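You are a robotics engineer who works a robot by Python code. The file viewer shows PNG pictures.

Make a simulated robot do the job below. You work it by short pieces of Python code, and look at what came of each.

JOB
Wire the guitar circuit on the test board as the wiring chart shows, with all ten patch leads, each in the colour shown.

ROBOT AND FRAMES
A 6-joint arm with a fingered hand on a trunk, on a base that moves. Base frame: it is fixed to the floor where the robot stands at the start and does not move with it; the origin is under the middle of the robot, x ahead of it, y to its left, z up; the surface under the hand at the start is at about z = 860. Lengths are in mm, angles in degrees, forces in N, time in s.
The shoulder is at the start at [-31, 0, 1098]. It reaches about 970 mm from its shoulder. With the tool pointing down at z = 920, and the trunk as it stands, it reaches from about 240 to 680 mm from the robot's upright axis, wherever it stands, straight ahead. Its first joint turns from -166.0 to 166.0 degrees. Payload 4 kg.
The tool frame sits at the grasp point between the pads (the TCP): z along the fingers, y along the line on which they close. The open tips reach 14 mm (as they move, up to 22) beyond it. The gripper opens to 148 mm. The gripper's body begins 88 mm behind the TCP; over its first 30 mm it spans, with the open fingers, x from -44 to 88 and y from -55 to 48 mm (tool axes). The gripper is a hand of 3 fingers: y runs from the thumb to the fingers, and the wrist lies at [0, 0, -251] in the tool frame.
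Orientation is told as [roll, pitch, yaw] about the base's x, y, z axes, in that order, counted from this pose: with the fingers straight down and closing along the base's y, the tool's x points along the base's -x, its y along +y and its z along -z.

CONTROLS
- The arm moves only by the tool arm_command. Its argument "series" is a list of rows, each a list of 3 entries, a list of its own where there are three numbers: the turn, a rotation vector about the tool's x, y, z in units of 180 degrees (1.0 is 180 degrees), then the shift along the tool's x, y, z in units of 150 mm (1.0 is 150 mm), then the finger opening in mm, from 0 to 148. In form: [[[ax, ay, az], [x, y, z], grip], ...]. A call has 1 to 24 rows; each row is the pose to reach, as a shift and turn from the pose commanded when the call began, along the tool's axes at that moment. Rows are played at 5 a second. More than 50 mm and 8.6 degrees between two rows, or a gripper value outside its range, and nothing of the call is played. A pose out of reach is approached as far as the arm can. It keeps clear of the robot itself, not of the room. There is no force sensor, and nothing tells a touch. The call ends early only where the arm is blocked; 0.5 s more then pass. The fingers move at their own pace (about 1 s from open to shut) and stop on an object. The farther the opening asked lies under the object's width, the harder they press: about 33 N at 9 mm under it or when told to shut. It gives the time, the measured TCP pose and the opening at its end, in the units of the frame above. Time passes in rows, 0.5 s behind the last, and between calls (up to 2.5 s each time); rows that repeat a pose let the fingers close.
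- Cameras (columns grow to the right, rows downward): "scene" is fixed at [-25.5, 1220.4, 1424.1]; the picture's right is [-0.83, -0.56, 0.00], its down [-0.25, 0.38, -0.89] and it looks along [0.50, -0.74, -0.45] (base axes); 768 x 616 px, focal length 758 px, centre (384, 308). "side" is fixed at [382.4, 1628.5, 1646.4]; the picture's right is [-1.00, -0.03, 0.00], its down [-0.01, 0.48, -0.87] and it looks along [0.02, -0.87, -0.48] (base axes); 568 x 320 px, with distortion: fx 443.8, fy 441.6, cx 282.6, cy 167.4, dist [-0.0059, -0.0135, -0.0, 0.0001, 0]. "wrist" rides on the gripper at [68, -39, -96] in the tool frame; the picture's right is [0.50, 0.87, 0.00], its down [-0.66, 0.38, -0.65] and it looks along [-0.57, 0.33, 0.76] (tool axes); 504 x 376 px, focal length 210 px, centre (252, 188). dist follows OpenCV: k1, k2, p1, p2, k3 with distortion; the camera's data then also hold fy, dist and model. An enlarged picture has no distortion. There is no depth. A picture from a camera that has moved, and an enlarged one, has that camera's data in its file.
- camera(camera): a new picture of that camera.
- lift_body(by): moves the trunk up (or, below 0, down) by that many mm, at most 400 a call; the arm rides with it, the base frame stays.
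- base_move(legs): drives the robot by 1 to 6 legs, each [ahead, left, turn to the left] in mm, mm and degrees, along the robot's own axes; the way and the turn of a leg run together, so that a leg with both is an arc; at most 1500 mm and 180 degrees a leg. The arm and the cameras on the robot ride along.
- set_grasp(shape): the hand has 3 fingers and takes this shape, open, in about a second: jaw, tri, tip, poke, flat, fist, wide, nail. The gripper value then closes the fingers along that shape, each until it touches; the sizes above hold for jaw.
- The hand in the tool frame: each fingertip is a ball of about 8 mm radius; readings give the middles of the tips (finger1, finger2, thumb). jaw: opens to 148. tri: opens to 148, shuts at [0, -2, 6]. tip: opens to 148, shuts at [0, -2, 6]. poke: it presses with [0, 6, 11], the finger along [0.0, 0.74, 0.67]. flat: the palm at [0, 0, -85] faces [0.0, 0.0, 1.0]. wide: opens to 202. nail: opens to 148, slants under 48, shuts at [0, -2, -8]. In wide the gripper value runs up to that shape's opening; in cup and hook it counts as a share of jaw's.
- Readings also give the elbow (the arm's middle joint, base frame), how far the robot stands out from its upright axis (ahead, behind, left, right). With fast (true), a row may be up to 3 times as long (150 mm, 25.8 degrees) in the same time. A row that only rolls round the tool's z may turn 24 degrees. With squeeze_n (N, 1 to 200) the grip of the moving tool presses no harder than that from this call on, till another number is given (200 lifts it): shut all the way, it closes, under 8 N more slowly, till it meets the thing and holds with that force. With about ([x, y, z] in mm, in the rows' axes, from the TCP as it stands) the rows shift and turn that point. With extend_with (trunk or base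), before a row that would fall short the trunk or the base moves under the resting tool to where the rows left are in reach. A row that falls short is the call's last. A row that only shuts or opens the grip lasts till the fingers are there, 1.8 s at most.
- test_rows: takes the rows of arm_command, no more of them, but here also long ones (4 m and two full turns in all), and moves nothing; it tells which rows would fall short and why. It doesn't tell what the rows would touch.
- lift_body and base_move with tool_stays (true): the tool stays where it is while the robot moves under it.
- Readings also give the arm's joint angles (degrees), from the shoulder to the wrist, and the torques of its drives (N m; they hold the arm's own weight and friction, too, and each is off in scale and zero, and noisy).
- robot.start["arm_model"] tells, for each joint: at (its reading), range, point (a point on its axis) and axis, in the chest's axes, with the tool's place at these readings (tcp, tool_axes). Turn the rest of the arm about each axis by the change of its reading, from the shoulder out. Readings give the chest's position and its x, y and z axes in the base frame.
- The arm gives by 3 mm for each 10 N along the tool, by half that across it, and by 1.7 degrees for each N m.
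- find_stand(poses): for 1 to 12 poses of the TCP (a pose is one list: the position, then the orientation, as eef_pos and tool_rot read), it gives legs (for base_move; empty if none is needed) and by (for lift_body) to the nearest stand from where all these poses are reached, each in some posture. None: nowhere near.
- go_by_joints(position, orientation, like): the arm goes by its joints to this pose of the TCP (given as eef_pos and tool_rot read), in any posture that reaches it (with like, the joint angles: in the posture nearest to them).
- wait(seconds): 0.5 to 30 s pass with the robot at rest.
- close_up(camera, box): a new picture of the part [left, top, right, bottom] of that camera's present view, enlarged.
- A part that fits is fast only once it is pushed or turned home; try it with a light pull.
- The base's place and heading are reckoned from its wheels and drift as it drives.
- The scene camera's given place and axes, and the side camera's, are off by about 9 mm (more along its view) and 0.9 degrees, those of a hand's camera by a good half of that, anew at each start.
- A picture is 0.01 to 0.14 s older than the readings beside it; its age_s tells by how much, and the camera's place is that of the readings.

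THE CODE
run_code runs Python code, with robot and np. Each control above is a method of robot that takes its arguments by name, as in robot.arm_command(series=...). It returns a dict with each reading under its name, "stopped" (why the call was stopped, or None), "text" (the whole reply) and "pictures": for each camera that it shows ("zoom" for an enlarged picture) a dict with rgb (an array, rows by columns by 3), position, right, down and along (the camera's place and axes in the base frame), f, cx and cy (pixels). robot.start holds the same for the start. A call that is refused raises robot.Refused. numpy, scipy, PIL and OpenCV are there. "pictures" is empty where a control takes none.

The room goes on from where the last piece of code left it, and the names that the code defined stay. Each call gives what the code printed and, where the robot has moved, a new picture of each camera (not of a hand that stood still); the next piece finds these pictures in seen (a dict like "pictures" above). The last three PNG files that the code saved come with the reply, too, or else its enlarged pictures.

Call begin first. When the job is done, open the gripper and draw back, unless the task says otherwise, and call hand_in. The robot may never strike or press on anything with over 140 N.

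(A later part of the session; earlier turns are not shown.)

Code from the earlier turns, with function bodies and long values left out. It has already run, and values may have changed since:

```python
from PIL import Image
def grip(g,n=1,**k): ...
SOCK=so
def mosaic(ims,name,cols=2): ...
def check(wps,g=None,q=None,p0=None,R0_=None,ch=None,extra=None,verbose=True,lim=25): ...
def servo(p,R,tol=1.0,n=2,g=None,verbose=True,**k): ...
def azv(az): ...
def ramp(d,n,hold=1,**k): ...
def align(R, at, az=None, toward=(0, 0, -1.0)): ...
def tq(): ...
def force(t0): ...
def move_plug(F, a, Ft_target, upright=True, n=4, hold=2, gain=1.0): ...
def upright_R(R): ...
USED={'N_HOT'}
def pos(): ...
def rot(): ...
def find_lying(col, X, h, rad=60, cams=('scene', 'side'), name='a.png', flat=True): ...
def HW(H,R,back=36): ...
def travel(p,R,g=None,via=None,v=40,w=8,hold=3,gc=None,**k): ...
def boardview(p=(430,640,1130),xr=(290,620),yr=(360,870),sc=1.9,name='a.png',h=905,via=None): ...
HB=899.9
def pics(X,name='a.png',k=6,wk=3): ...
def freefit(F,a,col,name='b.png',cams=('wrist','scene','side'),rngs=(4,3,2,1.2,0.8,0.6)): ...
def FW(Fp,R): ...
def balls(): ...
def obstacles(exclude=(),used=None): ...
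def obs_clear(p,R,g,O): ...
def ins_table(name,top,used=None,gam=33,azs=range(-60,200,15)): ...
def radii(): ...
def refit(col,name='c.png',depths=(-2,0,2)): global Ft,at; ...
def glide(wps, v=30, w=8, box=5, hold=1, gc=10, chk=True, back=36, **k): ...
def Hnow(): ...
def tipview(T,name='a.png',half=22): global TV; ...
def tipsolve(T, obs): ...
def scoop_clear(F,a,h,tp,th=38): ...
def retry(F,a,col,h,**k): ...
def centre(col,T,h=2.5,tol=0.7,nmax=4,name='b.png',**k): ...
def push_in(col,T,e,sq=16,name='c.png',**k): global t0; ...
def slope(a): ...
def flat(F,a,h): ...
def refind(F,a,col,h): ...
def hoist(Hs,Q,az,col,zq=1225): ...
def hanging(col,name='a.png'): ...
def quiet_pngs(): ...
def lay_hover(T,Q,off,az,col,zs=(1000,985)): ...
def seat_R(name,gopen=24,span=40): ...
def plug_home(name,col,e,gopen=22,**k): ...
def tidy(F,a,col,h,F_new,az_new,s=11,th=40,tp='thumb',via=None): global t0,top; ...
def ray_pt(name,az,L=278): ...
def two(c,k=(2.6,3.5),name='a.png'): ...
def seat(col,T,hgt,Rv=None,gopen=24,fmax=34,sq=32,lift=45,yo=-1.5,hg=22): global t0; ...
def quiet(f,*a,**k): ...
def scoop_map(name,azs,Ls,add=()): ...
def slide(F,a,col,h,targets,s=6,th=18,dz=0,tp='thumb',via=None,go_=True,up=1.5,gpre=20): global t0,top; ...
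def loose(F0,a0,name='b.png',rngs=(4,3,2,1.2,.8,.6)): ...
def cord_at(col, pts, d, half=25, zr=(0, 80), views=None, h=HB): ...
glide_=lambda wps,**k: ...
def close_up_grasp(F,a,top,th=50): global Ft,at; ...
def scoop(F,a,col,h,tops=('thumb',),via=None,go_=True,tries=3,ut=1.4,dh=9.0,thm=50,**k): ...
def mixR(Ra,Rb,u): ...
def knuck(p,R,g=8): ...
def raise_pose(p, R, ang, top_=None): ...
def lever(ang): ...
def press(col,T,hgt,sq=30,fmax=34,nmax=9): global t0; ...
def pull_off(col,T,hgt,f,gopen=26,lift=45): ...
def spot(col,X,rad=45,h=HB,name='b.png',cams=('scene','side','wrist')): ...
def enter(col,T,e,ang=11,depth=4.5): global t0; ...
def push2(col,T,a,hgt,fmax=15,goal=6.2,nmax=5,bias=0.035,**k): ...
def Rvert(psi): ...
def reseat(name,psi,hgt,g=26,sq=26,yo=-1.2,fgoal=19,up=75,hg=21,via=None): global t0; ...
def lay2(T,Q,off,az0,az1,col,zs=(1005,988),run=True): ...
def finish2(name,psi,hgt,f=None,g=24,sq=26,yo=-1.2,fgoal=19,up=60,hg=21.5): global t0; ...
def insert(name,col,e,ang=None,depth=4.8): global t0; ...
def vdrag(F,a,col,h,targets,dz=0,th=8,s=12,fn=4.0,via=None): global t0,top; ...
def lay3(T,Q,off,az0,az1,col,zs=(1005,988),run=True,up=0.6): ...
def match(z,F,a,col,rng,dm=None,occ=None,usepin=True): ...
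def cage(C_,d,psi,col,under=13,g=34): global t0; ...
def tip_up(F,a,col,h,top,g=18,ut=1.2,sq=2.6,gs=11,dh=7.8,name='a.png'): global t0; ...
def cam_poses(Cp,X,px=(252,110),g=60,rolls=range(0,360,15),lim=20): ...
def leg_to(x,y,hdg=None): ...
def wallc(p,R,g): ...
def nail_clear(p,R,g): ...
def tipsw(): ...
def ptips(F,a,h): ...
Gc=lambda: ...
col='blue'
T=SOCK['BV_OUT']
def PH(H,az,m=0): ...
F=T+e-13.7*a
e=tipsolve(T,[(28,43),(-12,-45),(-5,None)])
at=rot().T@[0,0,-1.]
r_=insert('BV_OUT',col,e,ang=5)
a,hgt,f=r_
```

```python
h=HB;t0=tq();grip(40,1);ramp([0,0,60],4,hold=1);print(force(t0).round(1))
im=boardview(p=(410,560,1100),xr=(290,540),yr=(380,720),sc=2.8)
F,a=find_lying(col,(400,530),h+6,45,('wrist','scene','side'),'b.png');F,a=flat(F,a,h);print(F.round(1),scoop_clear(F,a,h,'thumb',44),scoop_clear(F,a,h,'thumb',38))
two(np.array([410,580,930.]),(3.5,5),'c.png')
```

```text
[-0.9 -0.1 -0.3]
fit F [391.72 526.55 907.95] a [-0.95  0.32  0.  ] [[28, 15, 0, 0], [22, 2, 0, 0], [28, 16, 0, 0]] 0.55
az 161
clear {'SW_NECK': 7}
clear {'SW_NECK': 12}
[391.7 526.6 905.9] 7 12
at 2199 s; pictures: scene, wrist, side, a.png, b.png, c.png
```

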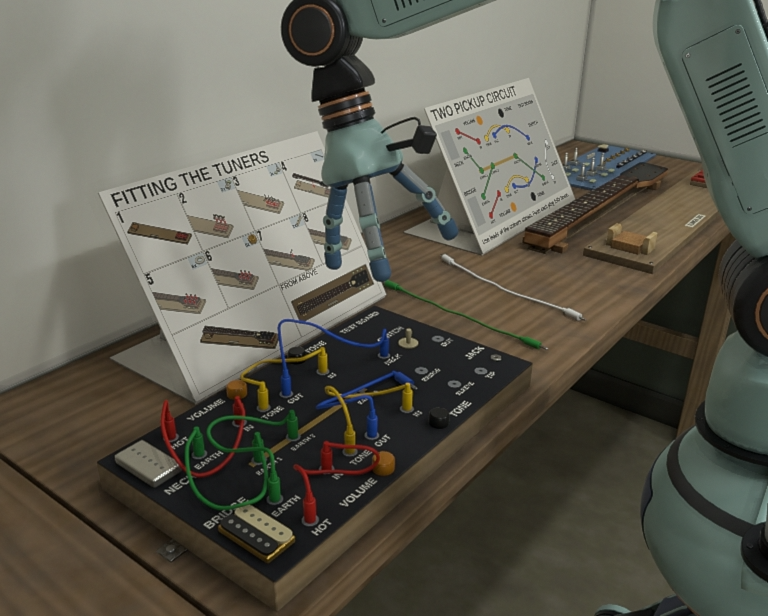

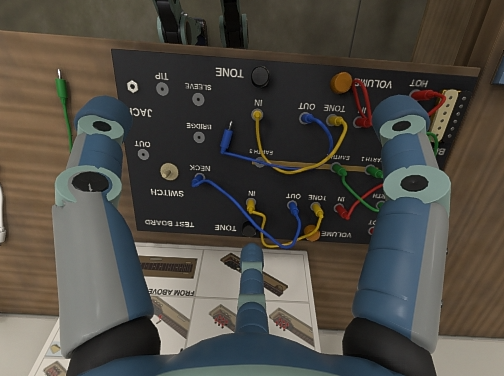

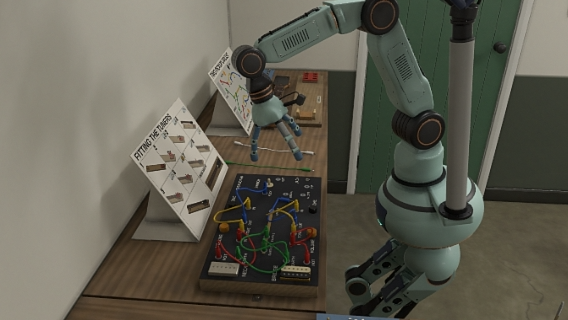

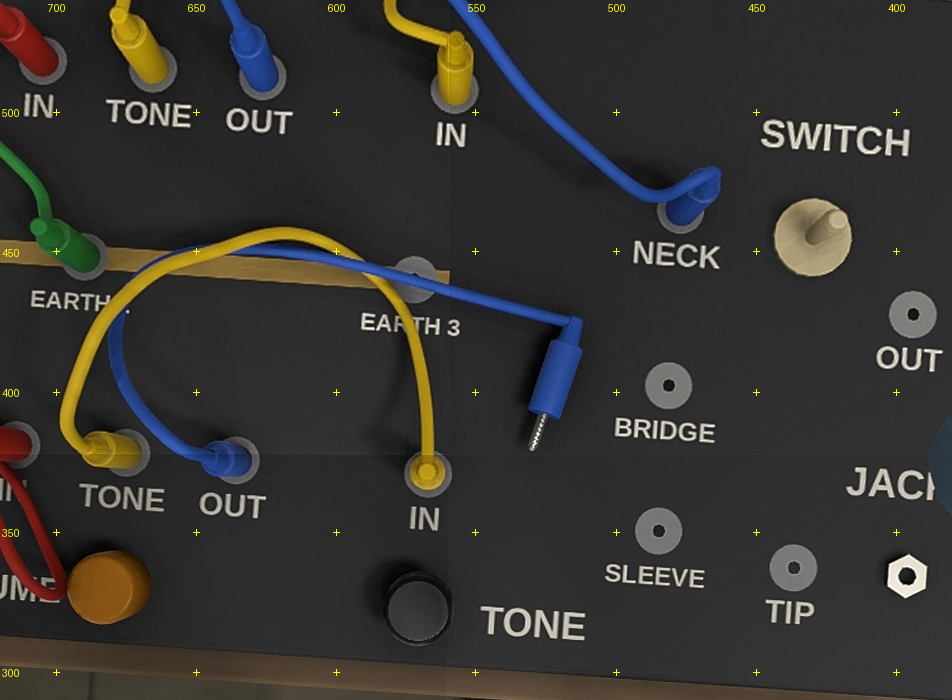

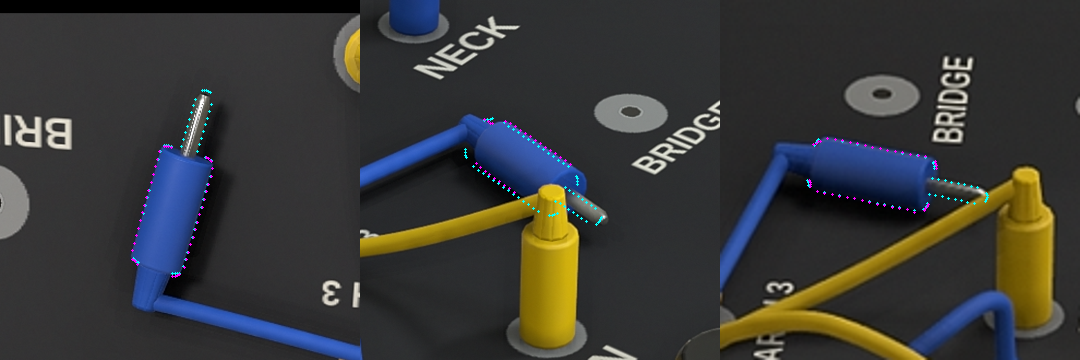

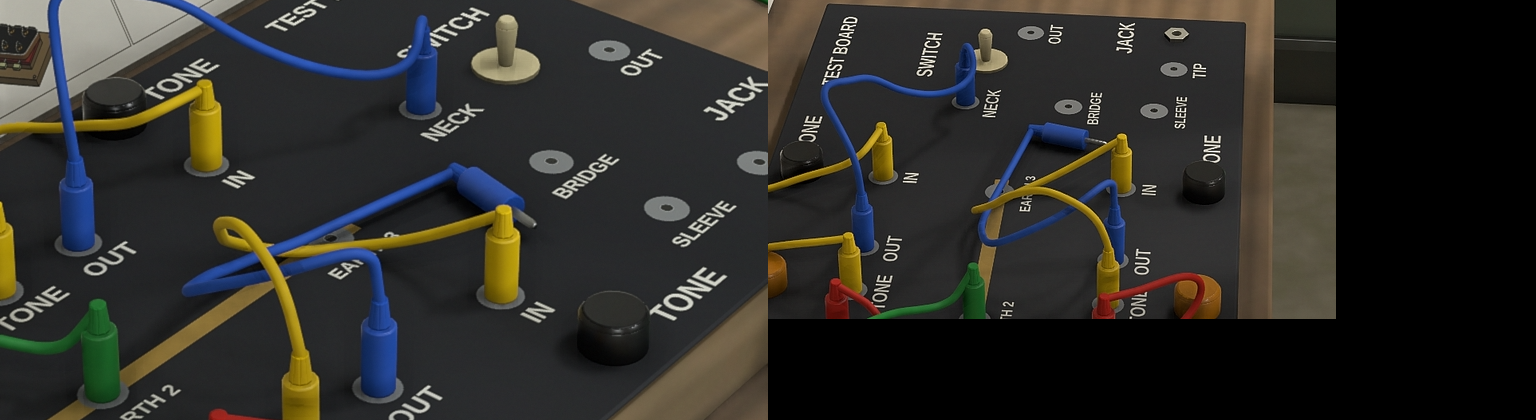

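```python
F1,a1,info=freefit(F,a,col,name=None,cams=('scene','side'));F1,a1,info=freefit(F,a,col,name=None,cams=('wrist','side'))
for az in(161,170,180,-170,-150,-130,-110,-100,-90):
    print(az,[((x,y),quiet(scoop_clear,np.r_[x,y,HB+6]+azv(az)*36,azv(az),HB,'thumb',42)) for x,y in((425,515),(415,515),(415,505),(405,510),(405,500))])
Image.new('RGB',(8,8)).save('c.png')
```

```text
F [391.2 523.4 905.8] slope 0.1 az 161.8 [[22, 12, 0, 0], [28, 16, 0, 0]] 0.1
F [391.8 526.6 908. ] slope -0.2 az 161.4 [[28, 15, 0, 0], [28, 16, 0, 0]] 0.22
161 [((425, 515), 10), ((415, 515), 17), ((415, 505), 20), ((405, 510), 25), ((405, 500), 26)]
170 [((425, 515), 3), ((415, 515), 12), ((415, 505), 14), ((405, 510), 19), ((405, 500), 22)]
180 [((425, 515), -2), ((415, 515), 6), ((415, 505), 6), ((405, 510), 14), ((405, 500), 15)]
-170 [((425, 515), -5), ((415, 515), 3), ((415, 505), 1), ((405, 510), 10), ((405, 500), 10)]
-150 [((425, 515), 6), ((415, 515), 7), ((415, 505), -2), ((405, 510), 9), ((405, 500), 3)]
-130 [((425, 515), 14), ((415, 515), 13), ((415, 505), 9), ((405, 510), 8), ((405, 500), 10)]
-110 [((425, 515), 13), ((415, 515), 4), ((415, 505), 11), ((405, 510), 1), ((405, 500), 11)]
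-100 [((425, 515), 11), ((415, 515), 4), ((415, 505), 12), ((405, 510), 4), ((405, 500), 13)]
-90 [((425, 515), 11), ((415, 515), 6), ((415, 505), 14), ((405, 510), 9), ((405, 500), 17)]
at 2199 s; pictures: c.png
```

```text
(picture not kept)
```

```python
F,a=flat(np.array([391.2,523.6,905.9]),azv(161.7),h)
F,a,ok=scoop(F,a,col,h,thm=44,dh=9.3,tries=1);print(ok)
```

```text
top thumb [-12.  22. 109.   8.  55.  25.]
fit F [391.7  523.68 905.9 ] a [-0.95  0.32 -0.  ] [[28, 15, 0, 0]] 0.13
fit F [391.19 523.4  905.9 ] a [-0.95  0.32 -0.  ] [[9, 4, 0, 0]] 0.04
 pressed 3.6 [[-27.4, -16.9, 10.8], [-27.7, 17.0, 10.5], [1.5, 0.5, 20.9]]
F [391.8 524.7 906.9] slope -2.0 az 157.0 [[18, 8, 0, 0], [12, 4, 0, 0], [15, 5, 0, 0]] 0.27
  s [23.1 25.8 -2.1] dist [17.1 17.8 13.4] gaps [ 64.  89. 208.] angle to tool 74 r [15.9 16.2 15.5]
F [390.  526.3 906.8] slope 14.9 az 162.4 [[20, 9, 0, 0], [12, 1, 0, 0], [18, 7, 0, 0]] 0.21
  s [24.2 24.6 -1.3] dist [16.7 18.7 15. ] gaps [105. 165.  90.] angle to tool 57 r [17.  17.  17.3]
 tipped, force 4.6, tips at 11.0
 closed 10.1 [[-19.4, -16.3, 10.1], [-20.0, 14.0, 11.3], [7.5, -0.9, 18.4]]
F [390.  526.5 906.5] slope 16.1 az 157.9 [[17, 3, 0, 0], [10, 4, 0, 0], [16, 7, 0, 0]] 0.26
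  s [21.  23.6 -1.7] dist [15.3 15.1 12.9] gaps [107. 163.  90.] angle to tool 56 r [14.5 13.7 16.3]
try 0 ok
tilt 44
tilt1 [13.3 12.3 12.7] [-0.8  0.4 -4.5]
g8 [13.8 12.3 11.8]
tilt2 [13.9 12.3 11.8] [-0.7  0.5 -4.3] [12.5 13.9]
g5 [13.9 12.5 11.8]
lifted [12.  11.8  7.8]
g2 [12.  11.8  7.8]
F [386.1 525.2 922.4] slope 11.5 az 158.9 [[1, 0, 0, 0], [13, 8, 0, 0], [10, 10, 0, 0]] 0.16
  s [21.7 22.  12.3] dist [16.2 11.1 14.7] gaps [ 84. 175. 101.] angle to tool 35 r [12.  11.8  7.8]
True
at 2212 s; pictures: scene, wrist, side, a.png, b.png, c.png
```

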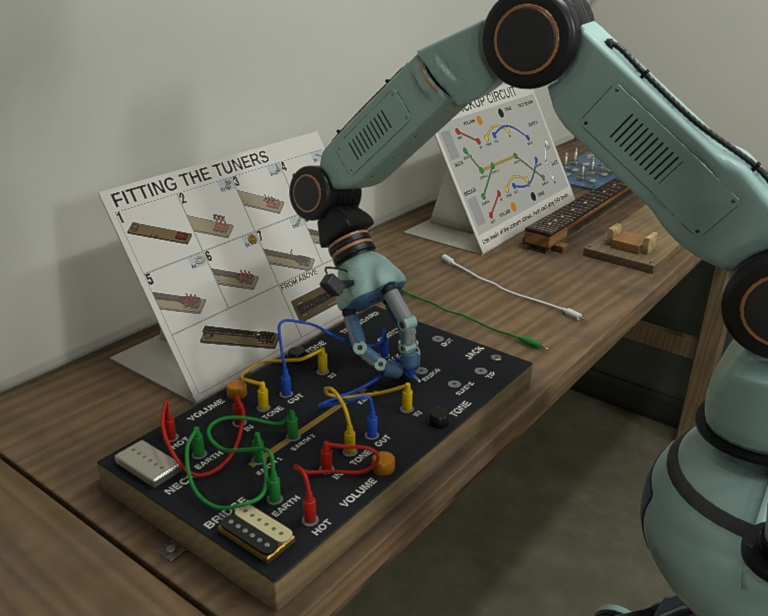

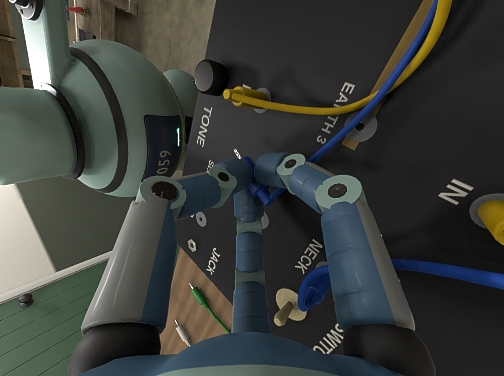

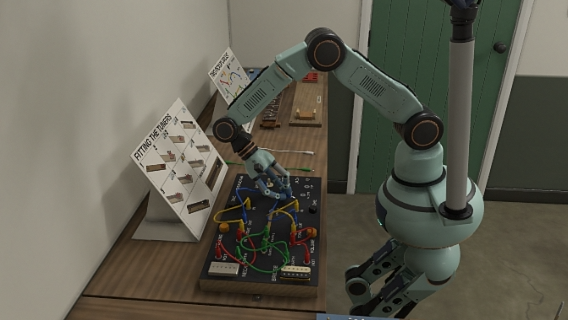

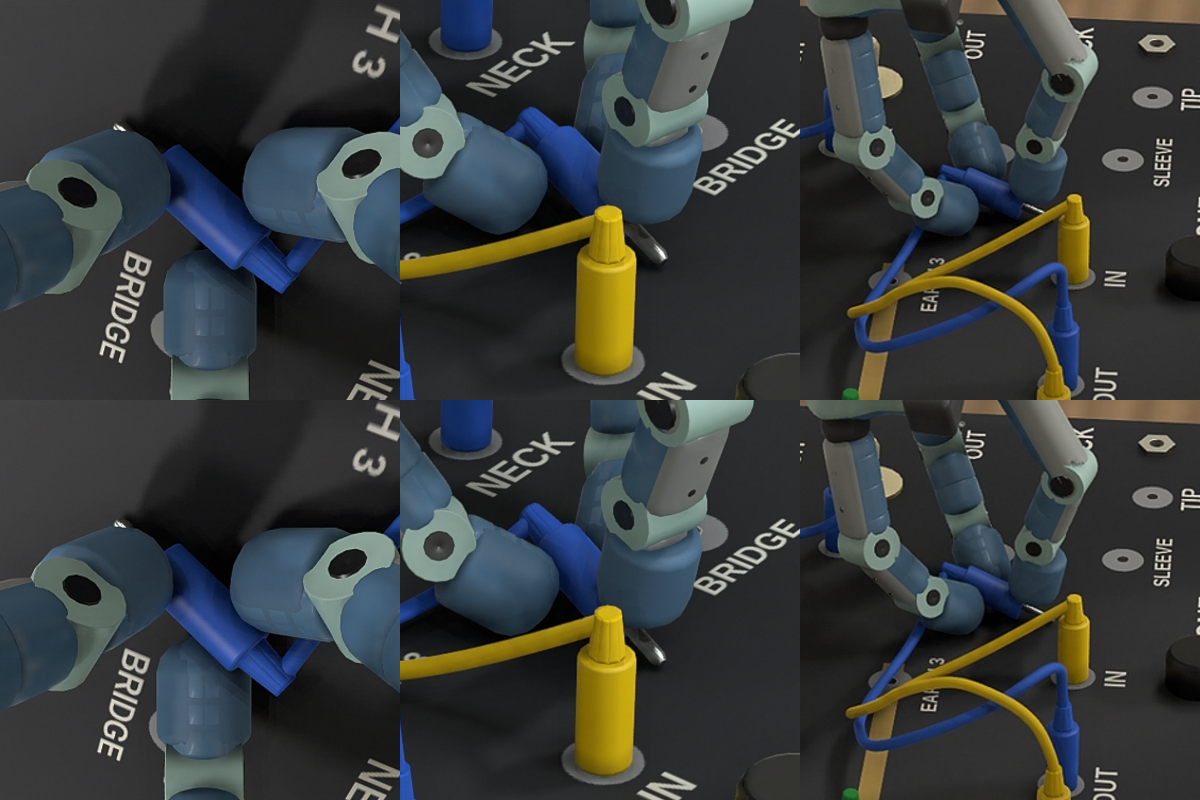

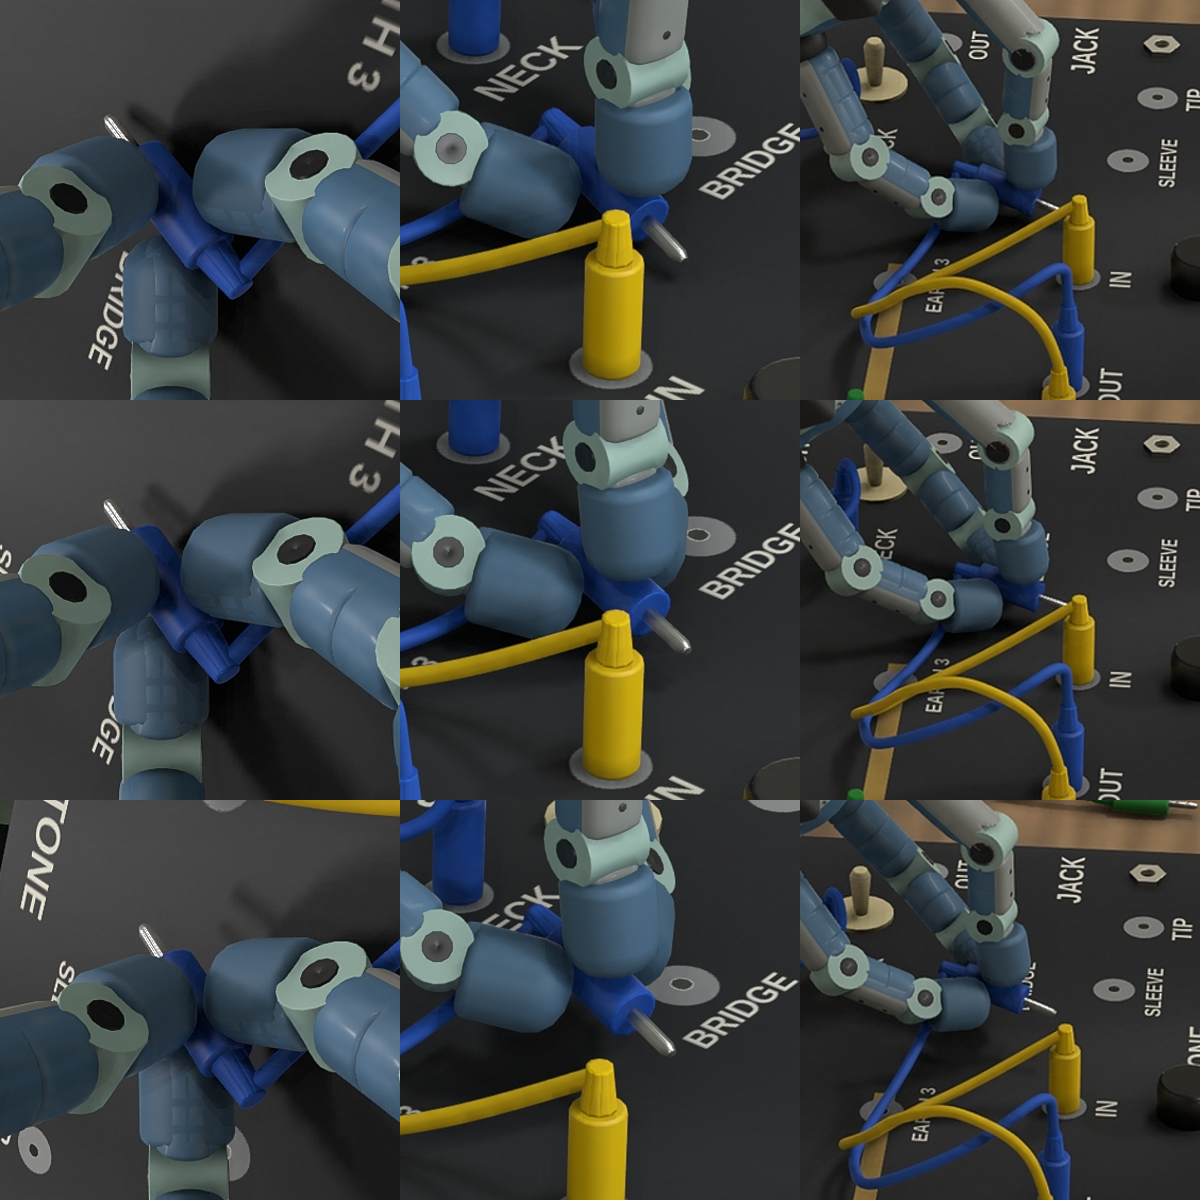

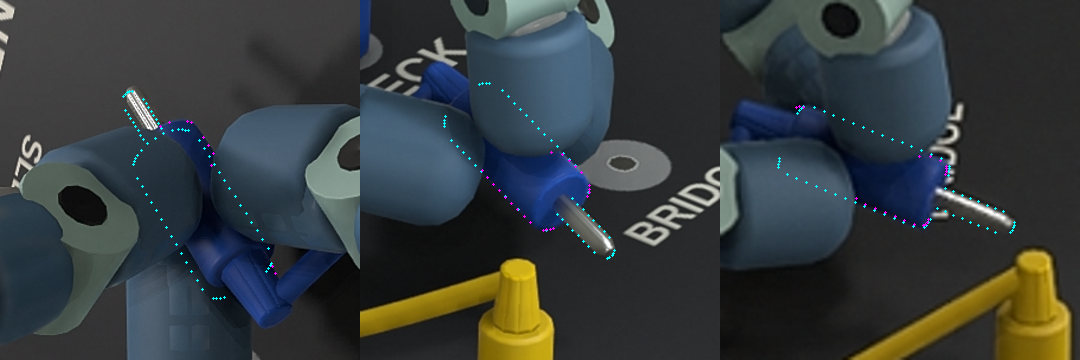

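```python
T=SOCK['SW_BRIDGE'];H0=Hnow();Rv0=upright_R(rot())
glide([HW(H0+[-2,0,22],rot()),HW([412,508,975],mixR(rot(),Rv0,.6)),HW([405,500,988],Rv0)],v=12,w=7,box=2,hold=2,squeeze_n=12);print(radii());refit(col)
```

```text
[12.  11.8  8.6]
F [385.1 507.  956. ] slope 60.6 az 163.7 [[3, 7, 0, 0], [8, 8, 0, 0], [7, 13, 0, 0]] 0.11
  s [23.9 22.6 14.6] dist [13.9 13.5 15.4] gaps [ 96. 170.  94.] angle to tool 29 r [12.  11.8  8.6]
at 2215 s; pictures: scene, wrist, side, c.png
```

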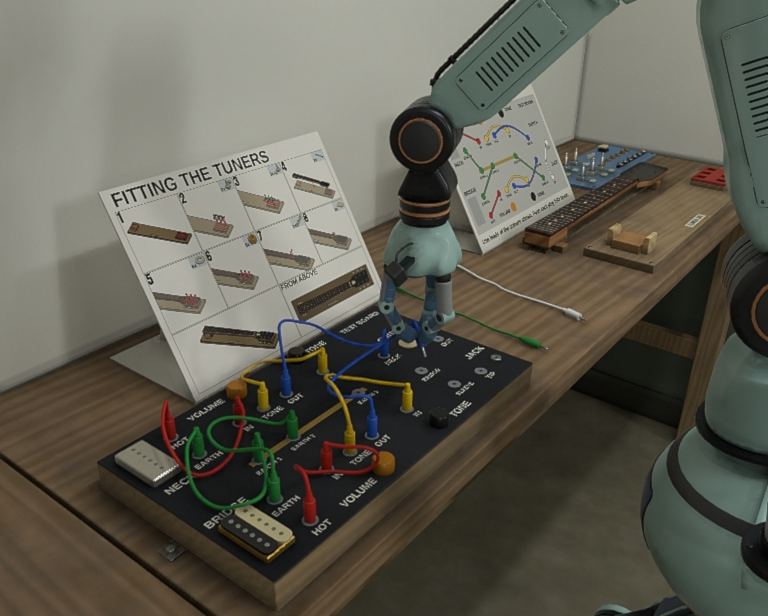

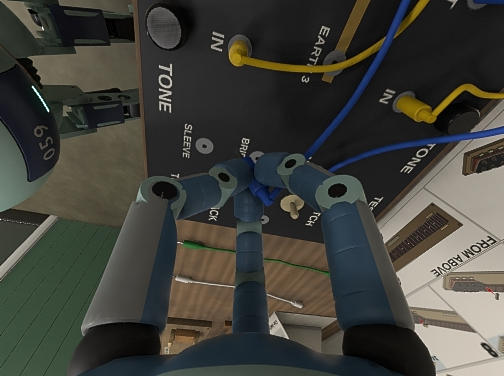

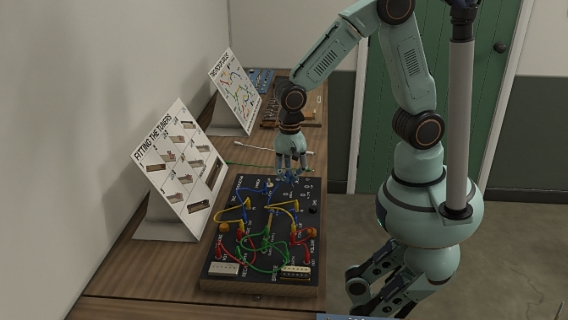

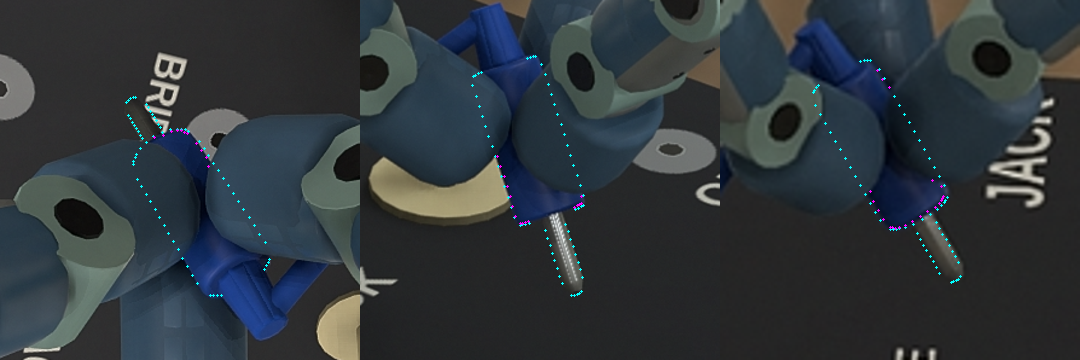

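```python
Ri=align(rot(),at,75);Rv1=upright_R(Ri);Rv0=rot()
wps=[HW([403,492,985],mixR(Rv0,Rv1,.5)),HW([402,485,982],Rv1),FW(T+[0,0,38],mixR(Rv1,Ri,.6)),FW(T+[0,0,25.7],Ri)]
ok,c,q=check(wps,g=10);O=obstacles(['SW_BRIDGE']);print([round(min(obs_clear(p_,R_,10,O).values())) for p_,R_ in wps]);assert ok
glide(wps,v=12,w=7,box=2,hold=2);print(radii())
F,a,e,ok=centre(col,T);print(ok,radii());two(T+[10,60,30])
```

```text
0 q [-14.   5. 122.  -3.  44. -11.]  {}
1 q [-11.   6. 122.  -3.  43. -59.]  {}
2 q [ -1.   6. 128.  29.  36. -96.]  {}
3 q [   8.    9.  131.   52.   39. -124.]  {}
[56, 47, 40, 36]
[11.6 11.8  7.5]
tip-hole [-3.1 -3.3 11.7] a [-0.02 -0.04 -1.  ] [27 25] 0.09 sd [0.2  0.45 0.1 ] shift [-3.  -1.1  0.2] 
tip-hole [ 0.3 -0.1  3.5] a [-0.  0. -1.] [24 25] 0.08 sd [0.11 0.17 0.09] shift [ 2.   0.5 -0.4] 
True [11.6 11.8  7.5]
at 2220 s; pictures: scene, wrist, side, b.png, a.png
```

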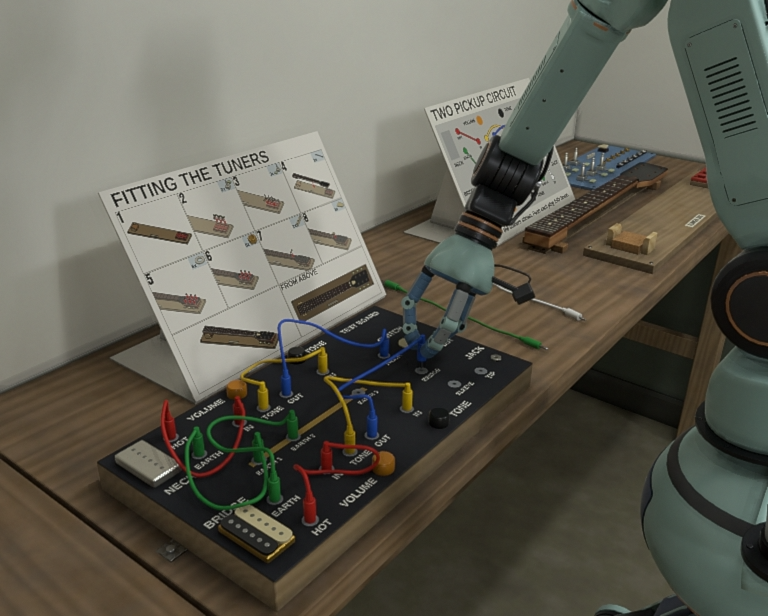

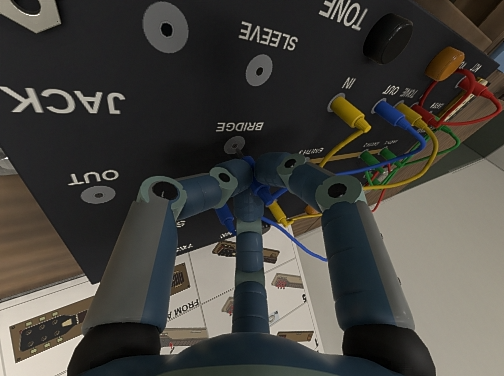

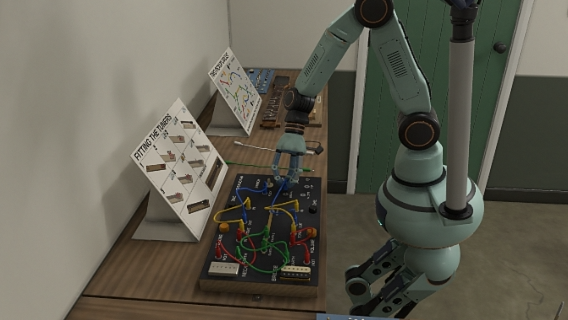

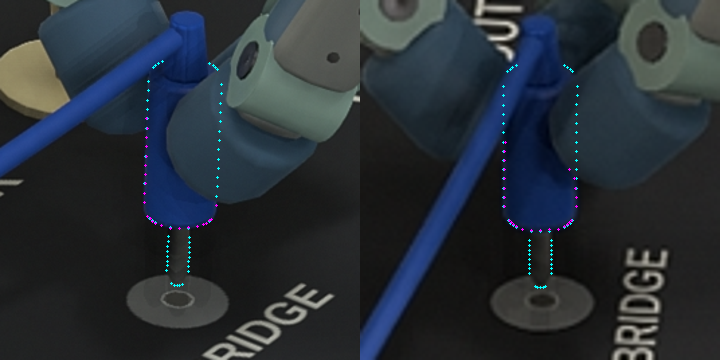

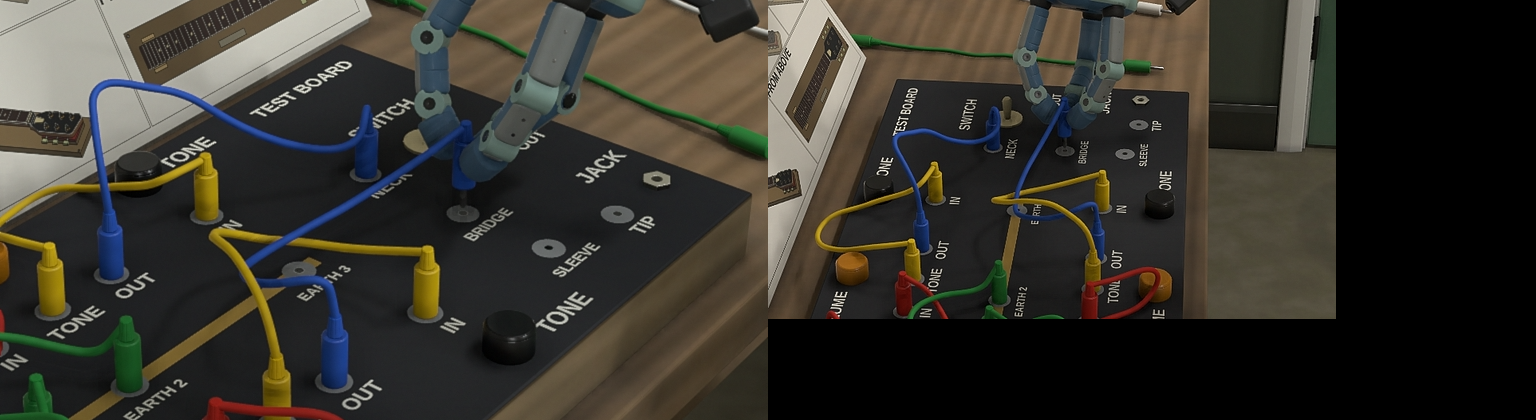

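```python
print(np.degrees(np.arccos(at[2])))
r_=insert('SW_BRIDGE',col,e,ang=15,depth=5.2);print(r_)
```

```text
32.026073083246295
tip-hole [-0.3  1.2 -4.3] a [-0.01  0.04 -1.  ] [23 24  9] 0.14 [12.2 11.8  7.5]
[-0.  -2.1  6.6]
  standing: front height 9.14 a [-0.   -0.01 -1.  ] [[10, 13, 0, 0], [12, 13, 0, 0]] 0.11
  standing: front height 8.88 a [ 0.01 -0.01 -1.  ] [[9, 13, 0, 0], [11, 13, 0, 0]] 0.09
[-0.8  0.6 -0.4] [12.2 11.8  7.7]
  standing: front height 8.26 a [ 0.01  0.01 -1.  ] [[10, 13, 0, 0], [11, 14, 0, 0]] 0.14
   force [-1.4  0.   7.1] [12.2 11.8  7.7]
  standing: front height 5.60 a [-0.01  0.   -1.  ] [[9, 13, 0, 0], [10, 13, 0, 0]] 0.07
   force [-0.9  0.4  9.6] [12.2 11.8  5.9]
  standing: front height 4.26 a [-0.02  0.01 -1.  ] [[7, 13, 0, 0], [9, 16, 0, 0]] 0.12
   force [-1.8 -0.1 14.8] [12.5 11.8  5.9]
(array([-0.02,  0.01, -1.  ]), np.float64(4.261086925079667), array([-1.79, -0.1 , 14.85]))
at 2225 s; pictures: scene, wrist, side, a.png, b.png, c.png
```

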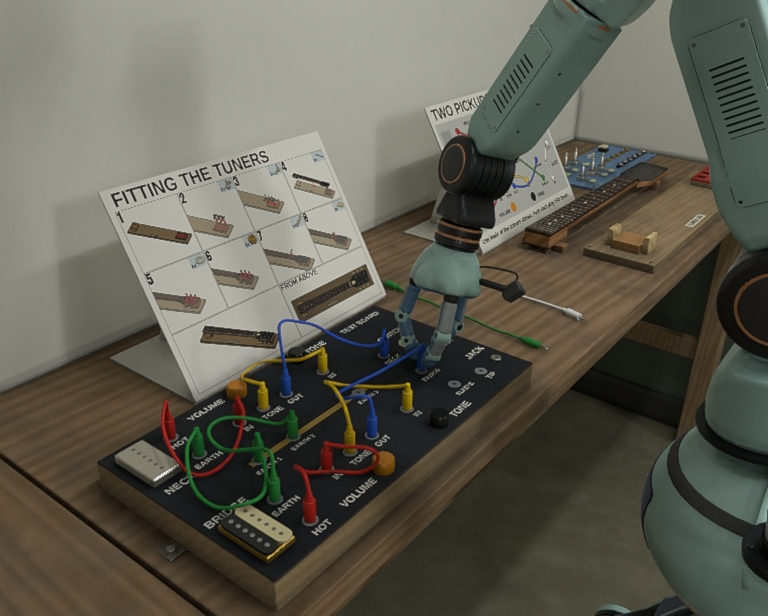

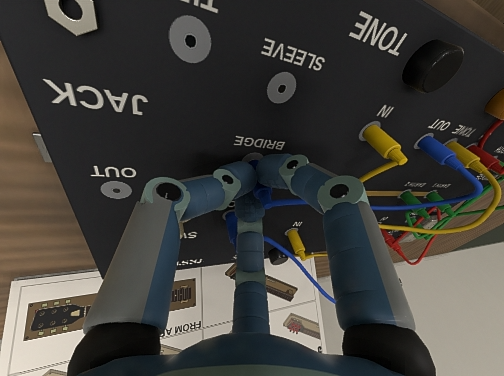

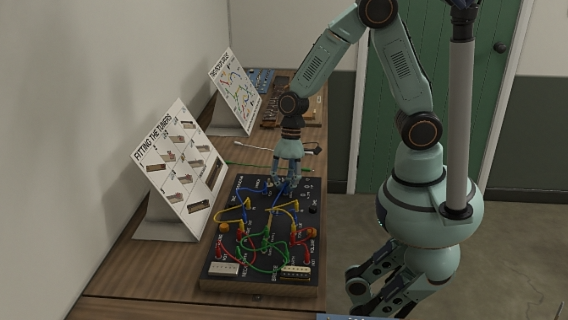

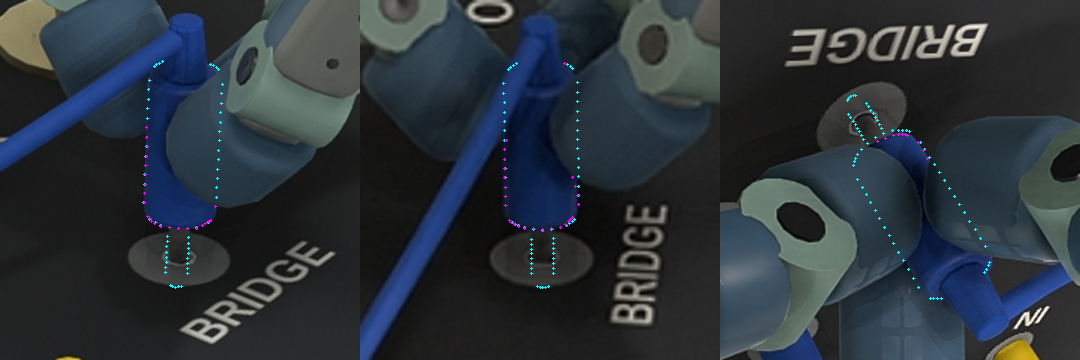

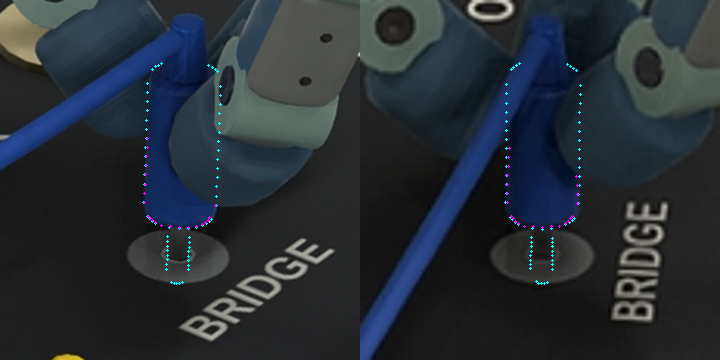

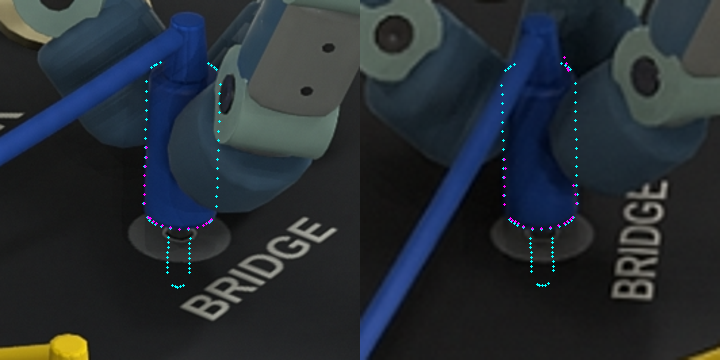

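```python
a,hgt,f=r_
r=finish2('SW_BRIDGE',78,hgt,f,up=70)
```

```text
SW_BRIDGE {}
 grip [ 0.   0.7 -1.2] [10.8 10.7  9.2]
  standing: front height 4.26 a [-0.03 -0.   -1.  ] [[6, 11, 0, 0], [6, 16, 0, 0]] 0.16
   force [-0.5 -0.4 14.1] slip 0.9 [10.8 10.7  9.2]
  standing: front height 3.01 a [-0.03 -0.   -1.  ] [[5, 10, 0, 0], [6, 17, 0, 0]] 0.18
   force [-0.4  0.  15.8] slip 0.1 [10.8 10.7  9.6]
  standing: front height 0.85 a [-0.05 -0.01 -1.  ] [[6, 10, 0, 0], [6, 17, 0, 0]] 0.18
   force [-0.7 -0.3 15.1] slip 0.7 [10.8 10.7  9.6]
  standing: front height 0.02 a [-0.03 -0.01 -1.  ] [[3, 10, 0, 0], [3, 17, 0, 0]] 0.21
   force [-1.  -0.8 20.4] slip 1.9 [10.8 10.7  9.6]
   pull 3.0   pull -3.1
  standing: front height 0.14 a [-0.01 -0.03 -1.  ] [[28, 20, 0, 0], [22, 20, 0, 0]] 0.18
at 2239 s; pictures: scene, wrist, side, b.png, a.png, c.png
```

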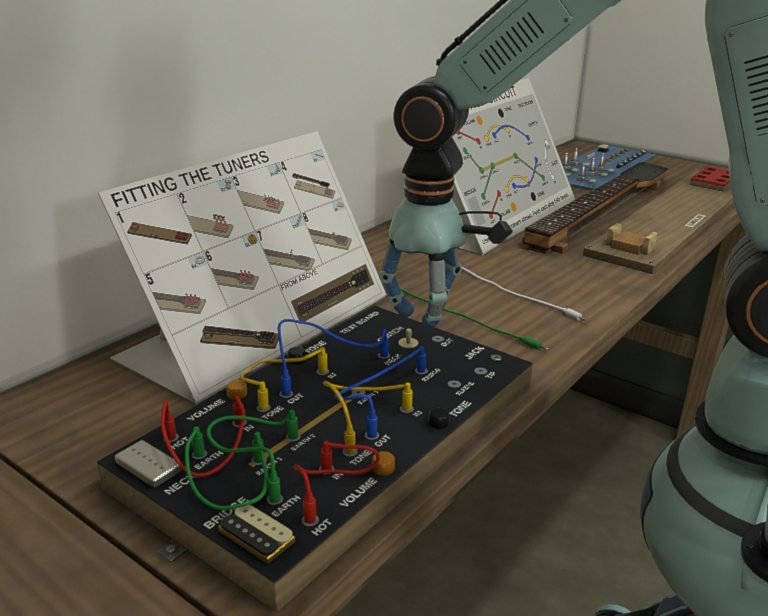

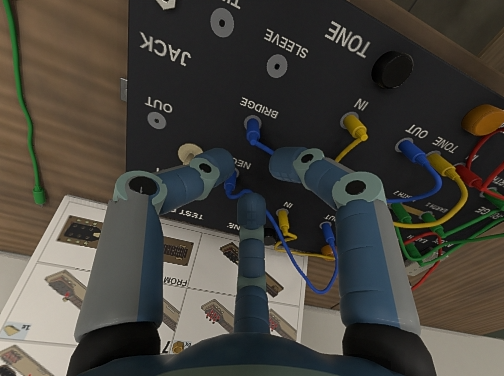

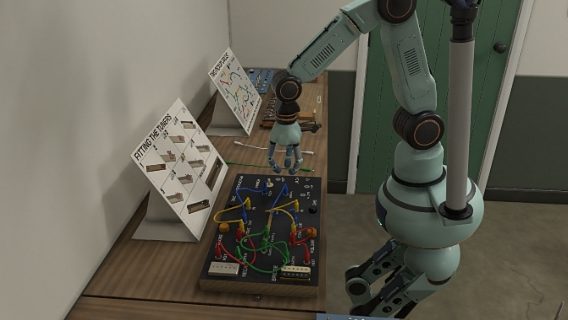

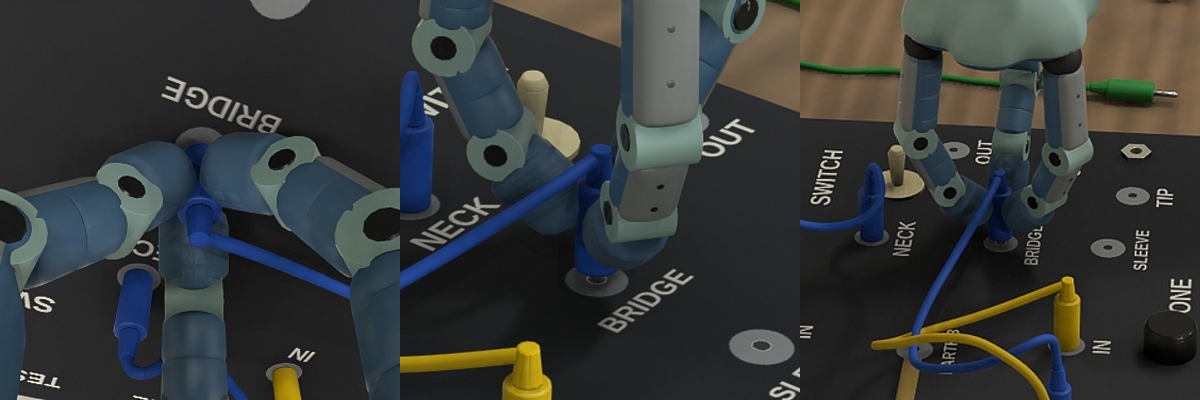

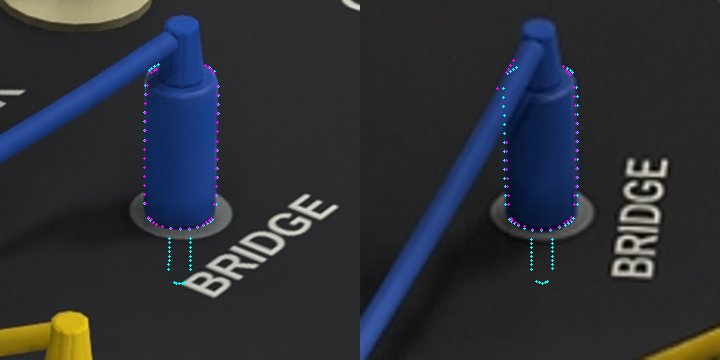

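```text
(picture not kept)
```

```python
im=boardview(p=(420,570,1100),xr=(290,540),yr=(360,720),sc=2.6)
cb=cord_at('blue',[(415,520),(428,550),(436,580),(440,610)],azv(80),half=22,zr=(10,80))
cy=cord_at('yellow',[(400,567),(420,572),(438,582)],azv(15),half=22,zr=(10,80))+cord_at('yellow',[(455,620)],azv(90),half=22,zr=(10,80))
ins_table('E3','thumb',used=USED|{'SLEEVE'},azs=range(-180,180,15));ins_table('SLEEVE','thumb',azs=range(-180,180,15))
ins_table('SW_OUT','thumb',used=USED|{'SLEEVE'},azs=range(-180,180,15));ins_table('TIP','thumb',used=USED|{'SLEEVE','SW_OUT'},azs=range(-180,180,15))
two(np.array([420,580,930.]),(4,6),'c.png');Image.new('RGB',(8,8)).save('b.png')
```

```text
[420.4 519.1 921.4] score 0.98 spread [1.4 0.2 2.3]
[432.5 549.2 915. ] score 0.99 spread [1.3 0.2 2.1]
[438.6 579.5 917.2] score 0.66 spread [0.8 0.1 1.3]
[438.8 610.2 922.6] score 0.61 spread [0.6 0.1 1. ]
[400.2 566.4 919.8] score 0.98 spread [0.3 1.1 1.3]
[420.3 570.7 913.6] score 0.84 spread [0.3 1.  1.2]
[438.  582.1 912.6] score 0.13 spread [0.7 2.7 1.7]
[452.1 620.  934.7] score 0.97 spread [1.4 0.  1. ]
E3 -180:-1(NT_IN)/21(NT_IN) -165:ok -150:6(NV_OUT)/31(BT_IN) -135:7(NV_OUT)/24(BT_IN) -120:ok -105:ok -90:ok -75:ok -60:ok -45:4(BV_OUT)/28(NT_IN) -30:ok -15:7(BT_IN)/24(BT_IN) 0:-10(BT_IN)/19(BT_IN) 15:-2(BT_IN)/21(BT_IN) 30:ok 45:ok 60:ok 75:ok 90:ok 105:ok 120:ok 135:ok 150:6(NT_IN)/24(NT_IN) 165:-11(NT_IN)/19(NT_IN)
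SLEEVE -180:-9(SW_BRIDGE)/4(SW_BRIDGE) -165:1(SW_BRIDGE)/9(SW_BRIDGE) -150:ok -135:ok -120:ok -105:-1(BT_IN)/20(SW_BRIDGE) -90:7(BT_IN)/12(SW_BRIDGE) -75:6(kBT)/6(SW_BRIDGE) -60:10(kBT)/4(SW_BRIDGE) -45:ok -30:ok -15:ok 0:ok 15:ok 30:ok 45:20(SW_BRIDGE)/6(SW_BRIDGE) 60:17(SW_BRIDGE)/4(SW_BRIDGE) 75:ok 90:ok 105:ok 120:ok 135:ok 150:6(SW_BRIDGE)/12(SW_BRIDGE) 165:-5(SW_BRIDGE)/6(SW_BRIDGE)
SW_OUT -180:ok -165:ok -150:1(switch)/5(switch) -135:-8(switch)/0(switch) -120:-12(switch)/-1(switch) -105:-2(switch)/2(switch) -90:6(switch)/10(switch) -75:4(SW_BRIDGE)/16(switch) -60:ok -45:ok -30:7(switch)/5(switch) -15:8(switch)/0(switch) 0:11(switch)/-1(switch) 15:15(switch)/2(switch) 30:ok 45:ok 60:ok 75:ok 90:17(switch)/5(switch) 105:12(switch)/0(switch) 120:9(switch)/-1(switch) 135:7(switch)/2(switch) 150:7(switch)/10(switch) 165:ok
TIP -180:ok -165:ok -150:-5(SW_BRIDGE)/20(SLEEVE) -135:0(SW_BRIDGE)/12(SLEEVE) -120:-2(SLEEVE)/5(SLEEVE) -105:-11(SLEEVE)/3(SLEEVE) -90:-2(SLEEVE)/6(SLEEVE) -75:ok -60:ok -45:ok -30:ok -15:ok 0:14(SLEEVE)/5(SLEEVE) 15:16(SLEEVE)/3(SLEEVE) 30:19(SLEEVE)/6(SLEEVE) 45:ok 60:ok 75:ok 90:ok 105:ok 120:19(SLEEVE)/5(SLEEVE) 135:15(SLEEVE)/3(SLEEVE) 150:14(SLEEVE)/6(SLEEVE) 165:ok
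at 2240 s; pictures: scene, wrist, side, a.png, c.png, b.png
```

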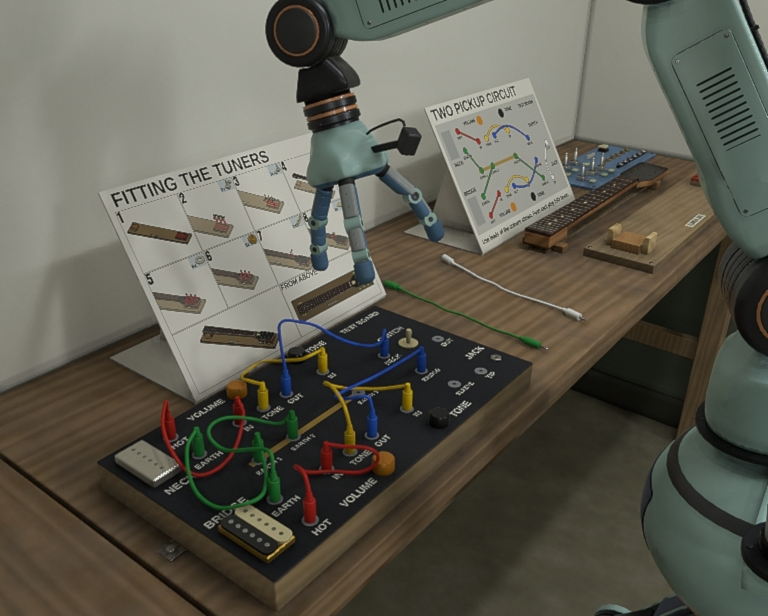

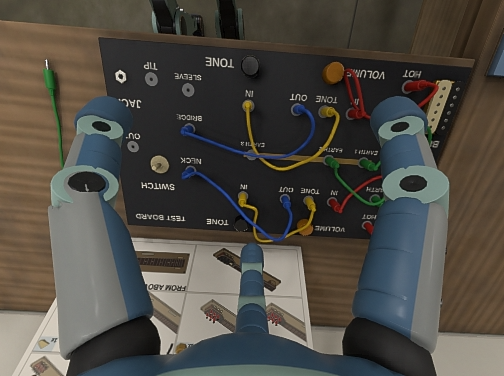

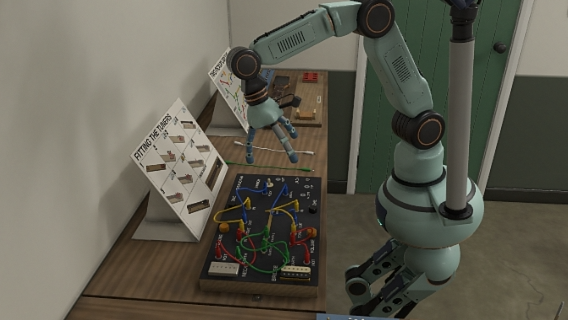

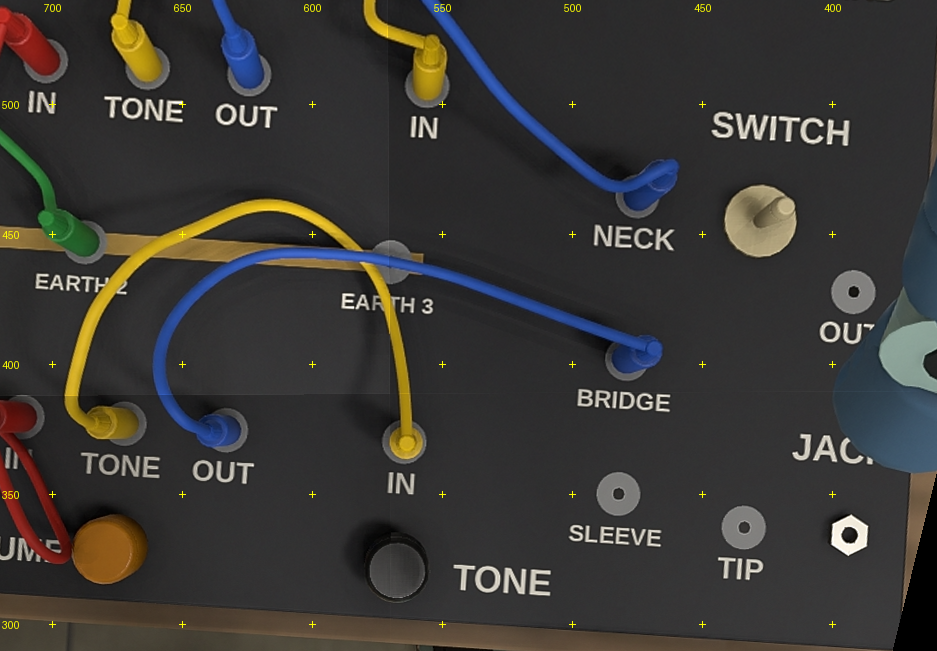

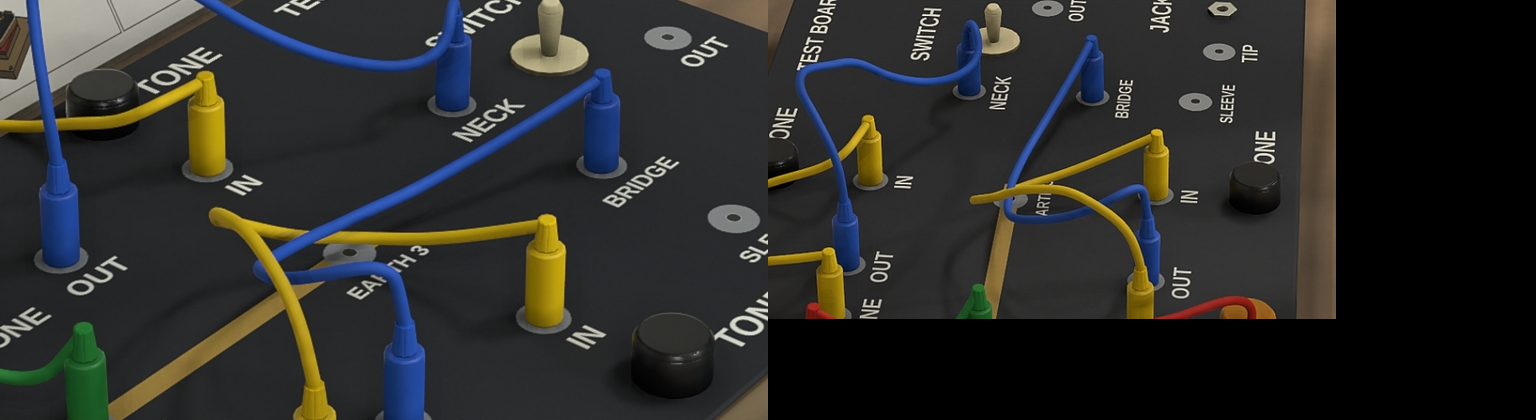

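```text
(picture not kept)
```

```python
pc=np.array([449,610,916.5]);Rc=Rvert(0);c=obs_clear(pc,Rc,46,obstacles());print({k:round(v,1) for k,v in c.items() if v<20});assert min(c.values())>3
travel(pc+[0,0,125],Rc,g=46,squeeze_n=200,hold=2);servo(pc+[0,0,125],Rc,verbose=False)
ramp([0,0,-85],5,hold=1);i1=pics(np.array([445,610,928.]),None,k=4,wk=1.6);t0=tq()
ramp([0,0,-39],4,hold=1);print(force(t0).round(1),pos().round(1),balls().round(0));i2=pics(np.array([445,610,928.]),None,k=4,wk=1.6);mosaic(i1+i2,'a.png',3)
```

```text
{}
[0.4 0.1 0.1] [449.5 609.  914.9] [[467. 639. 909.]
 [467. 580. 910.]
 [416. 608. 909.]]
at 2247 s; pictures: scene, wrist, side, a.png
```

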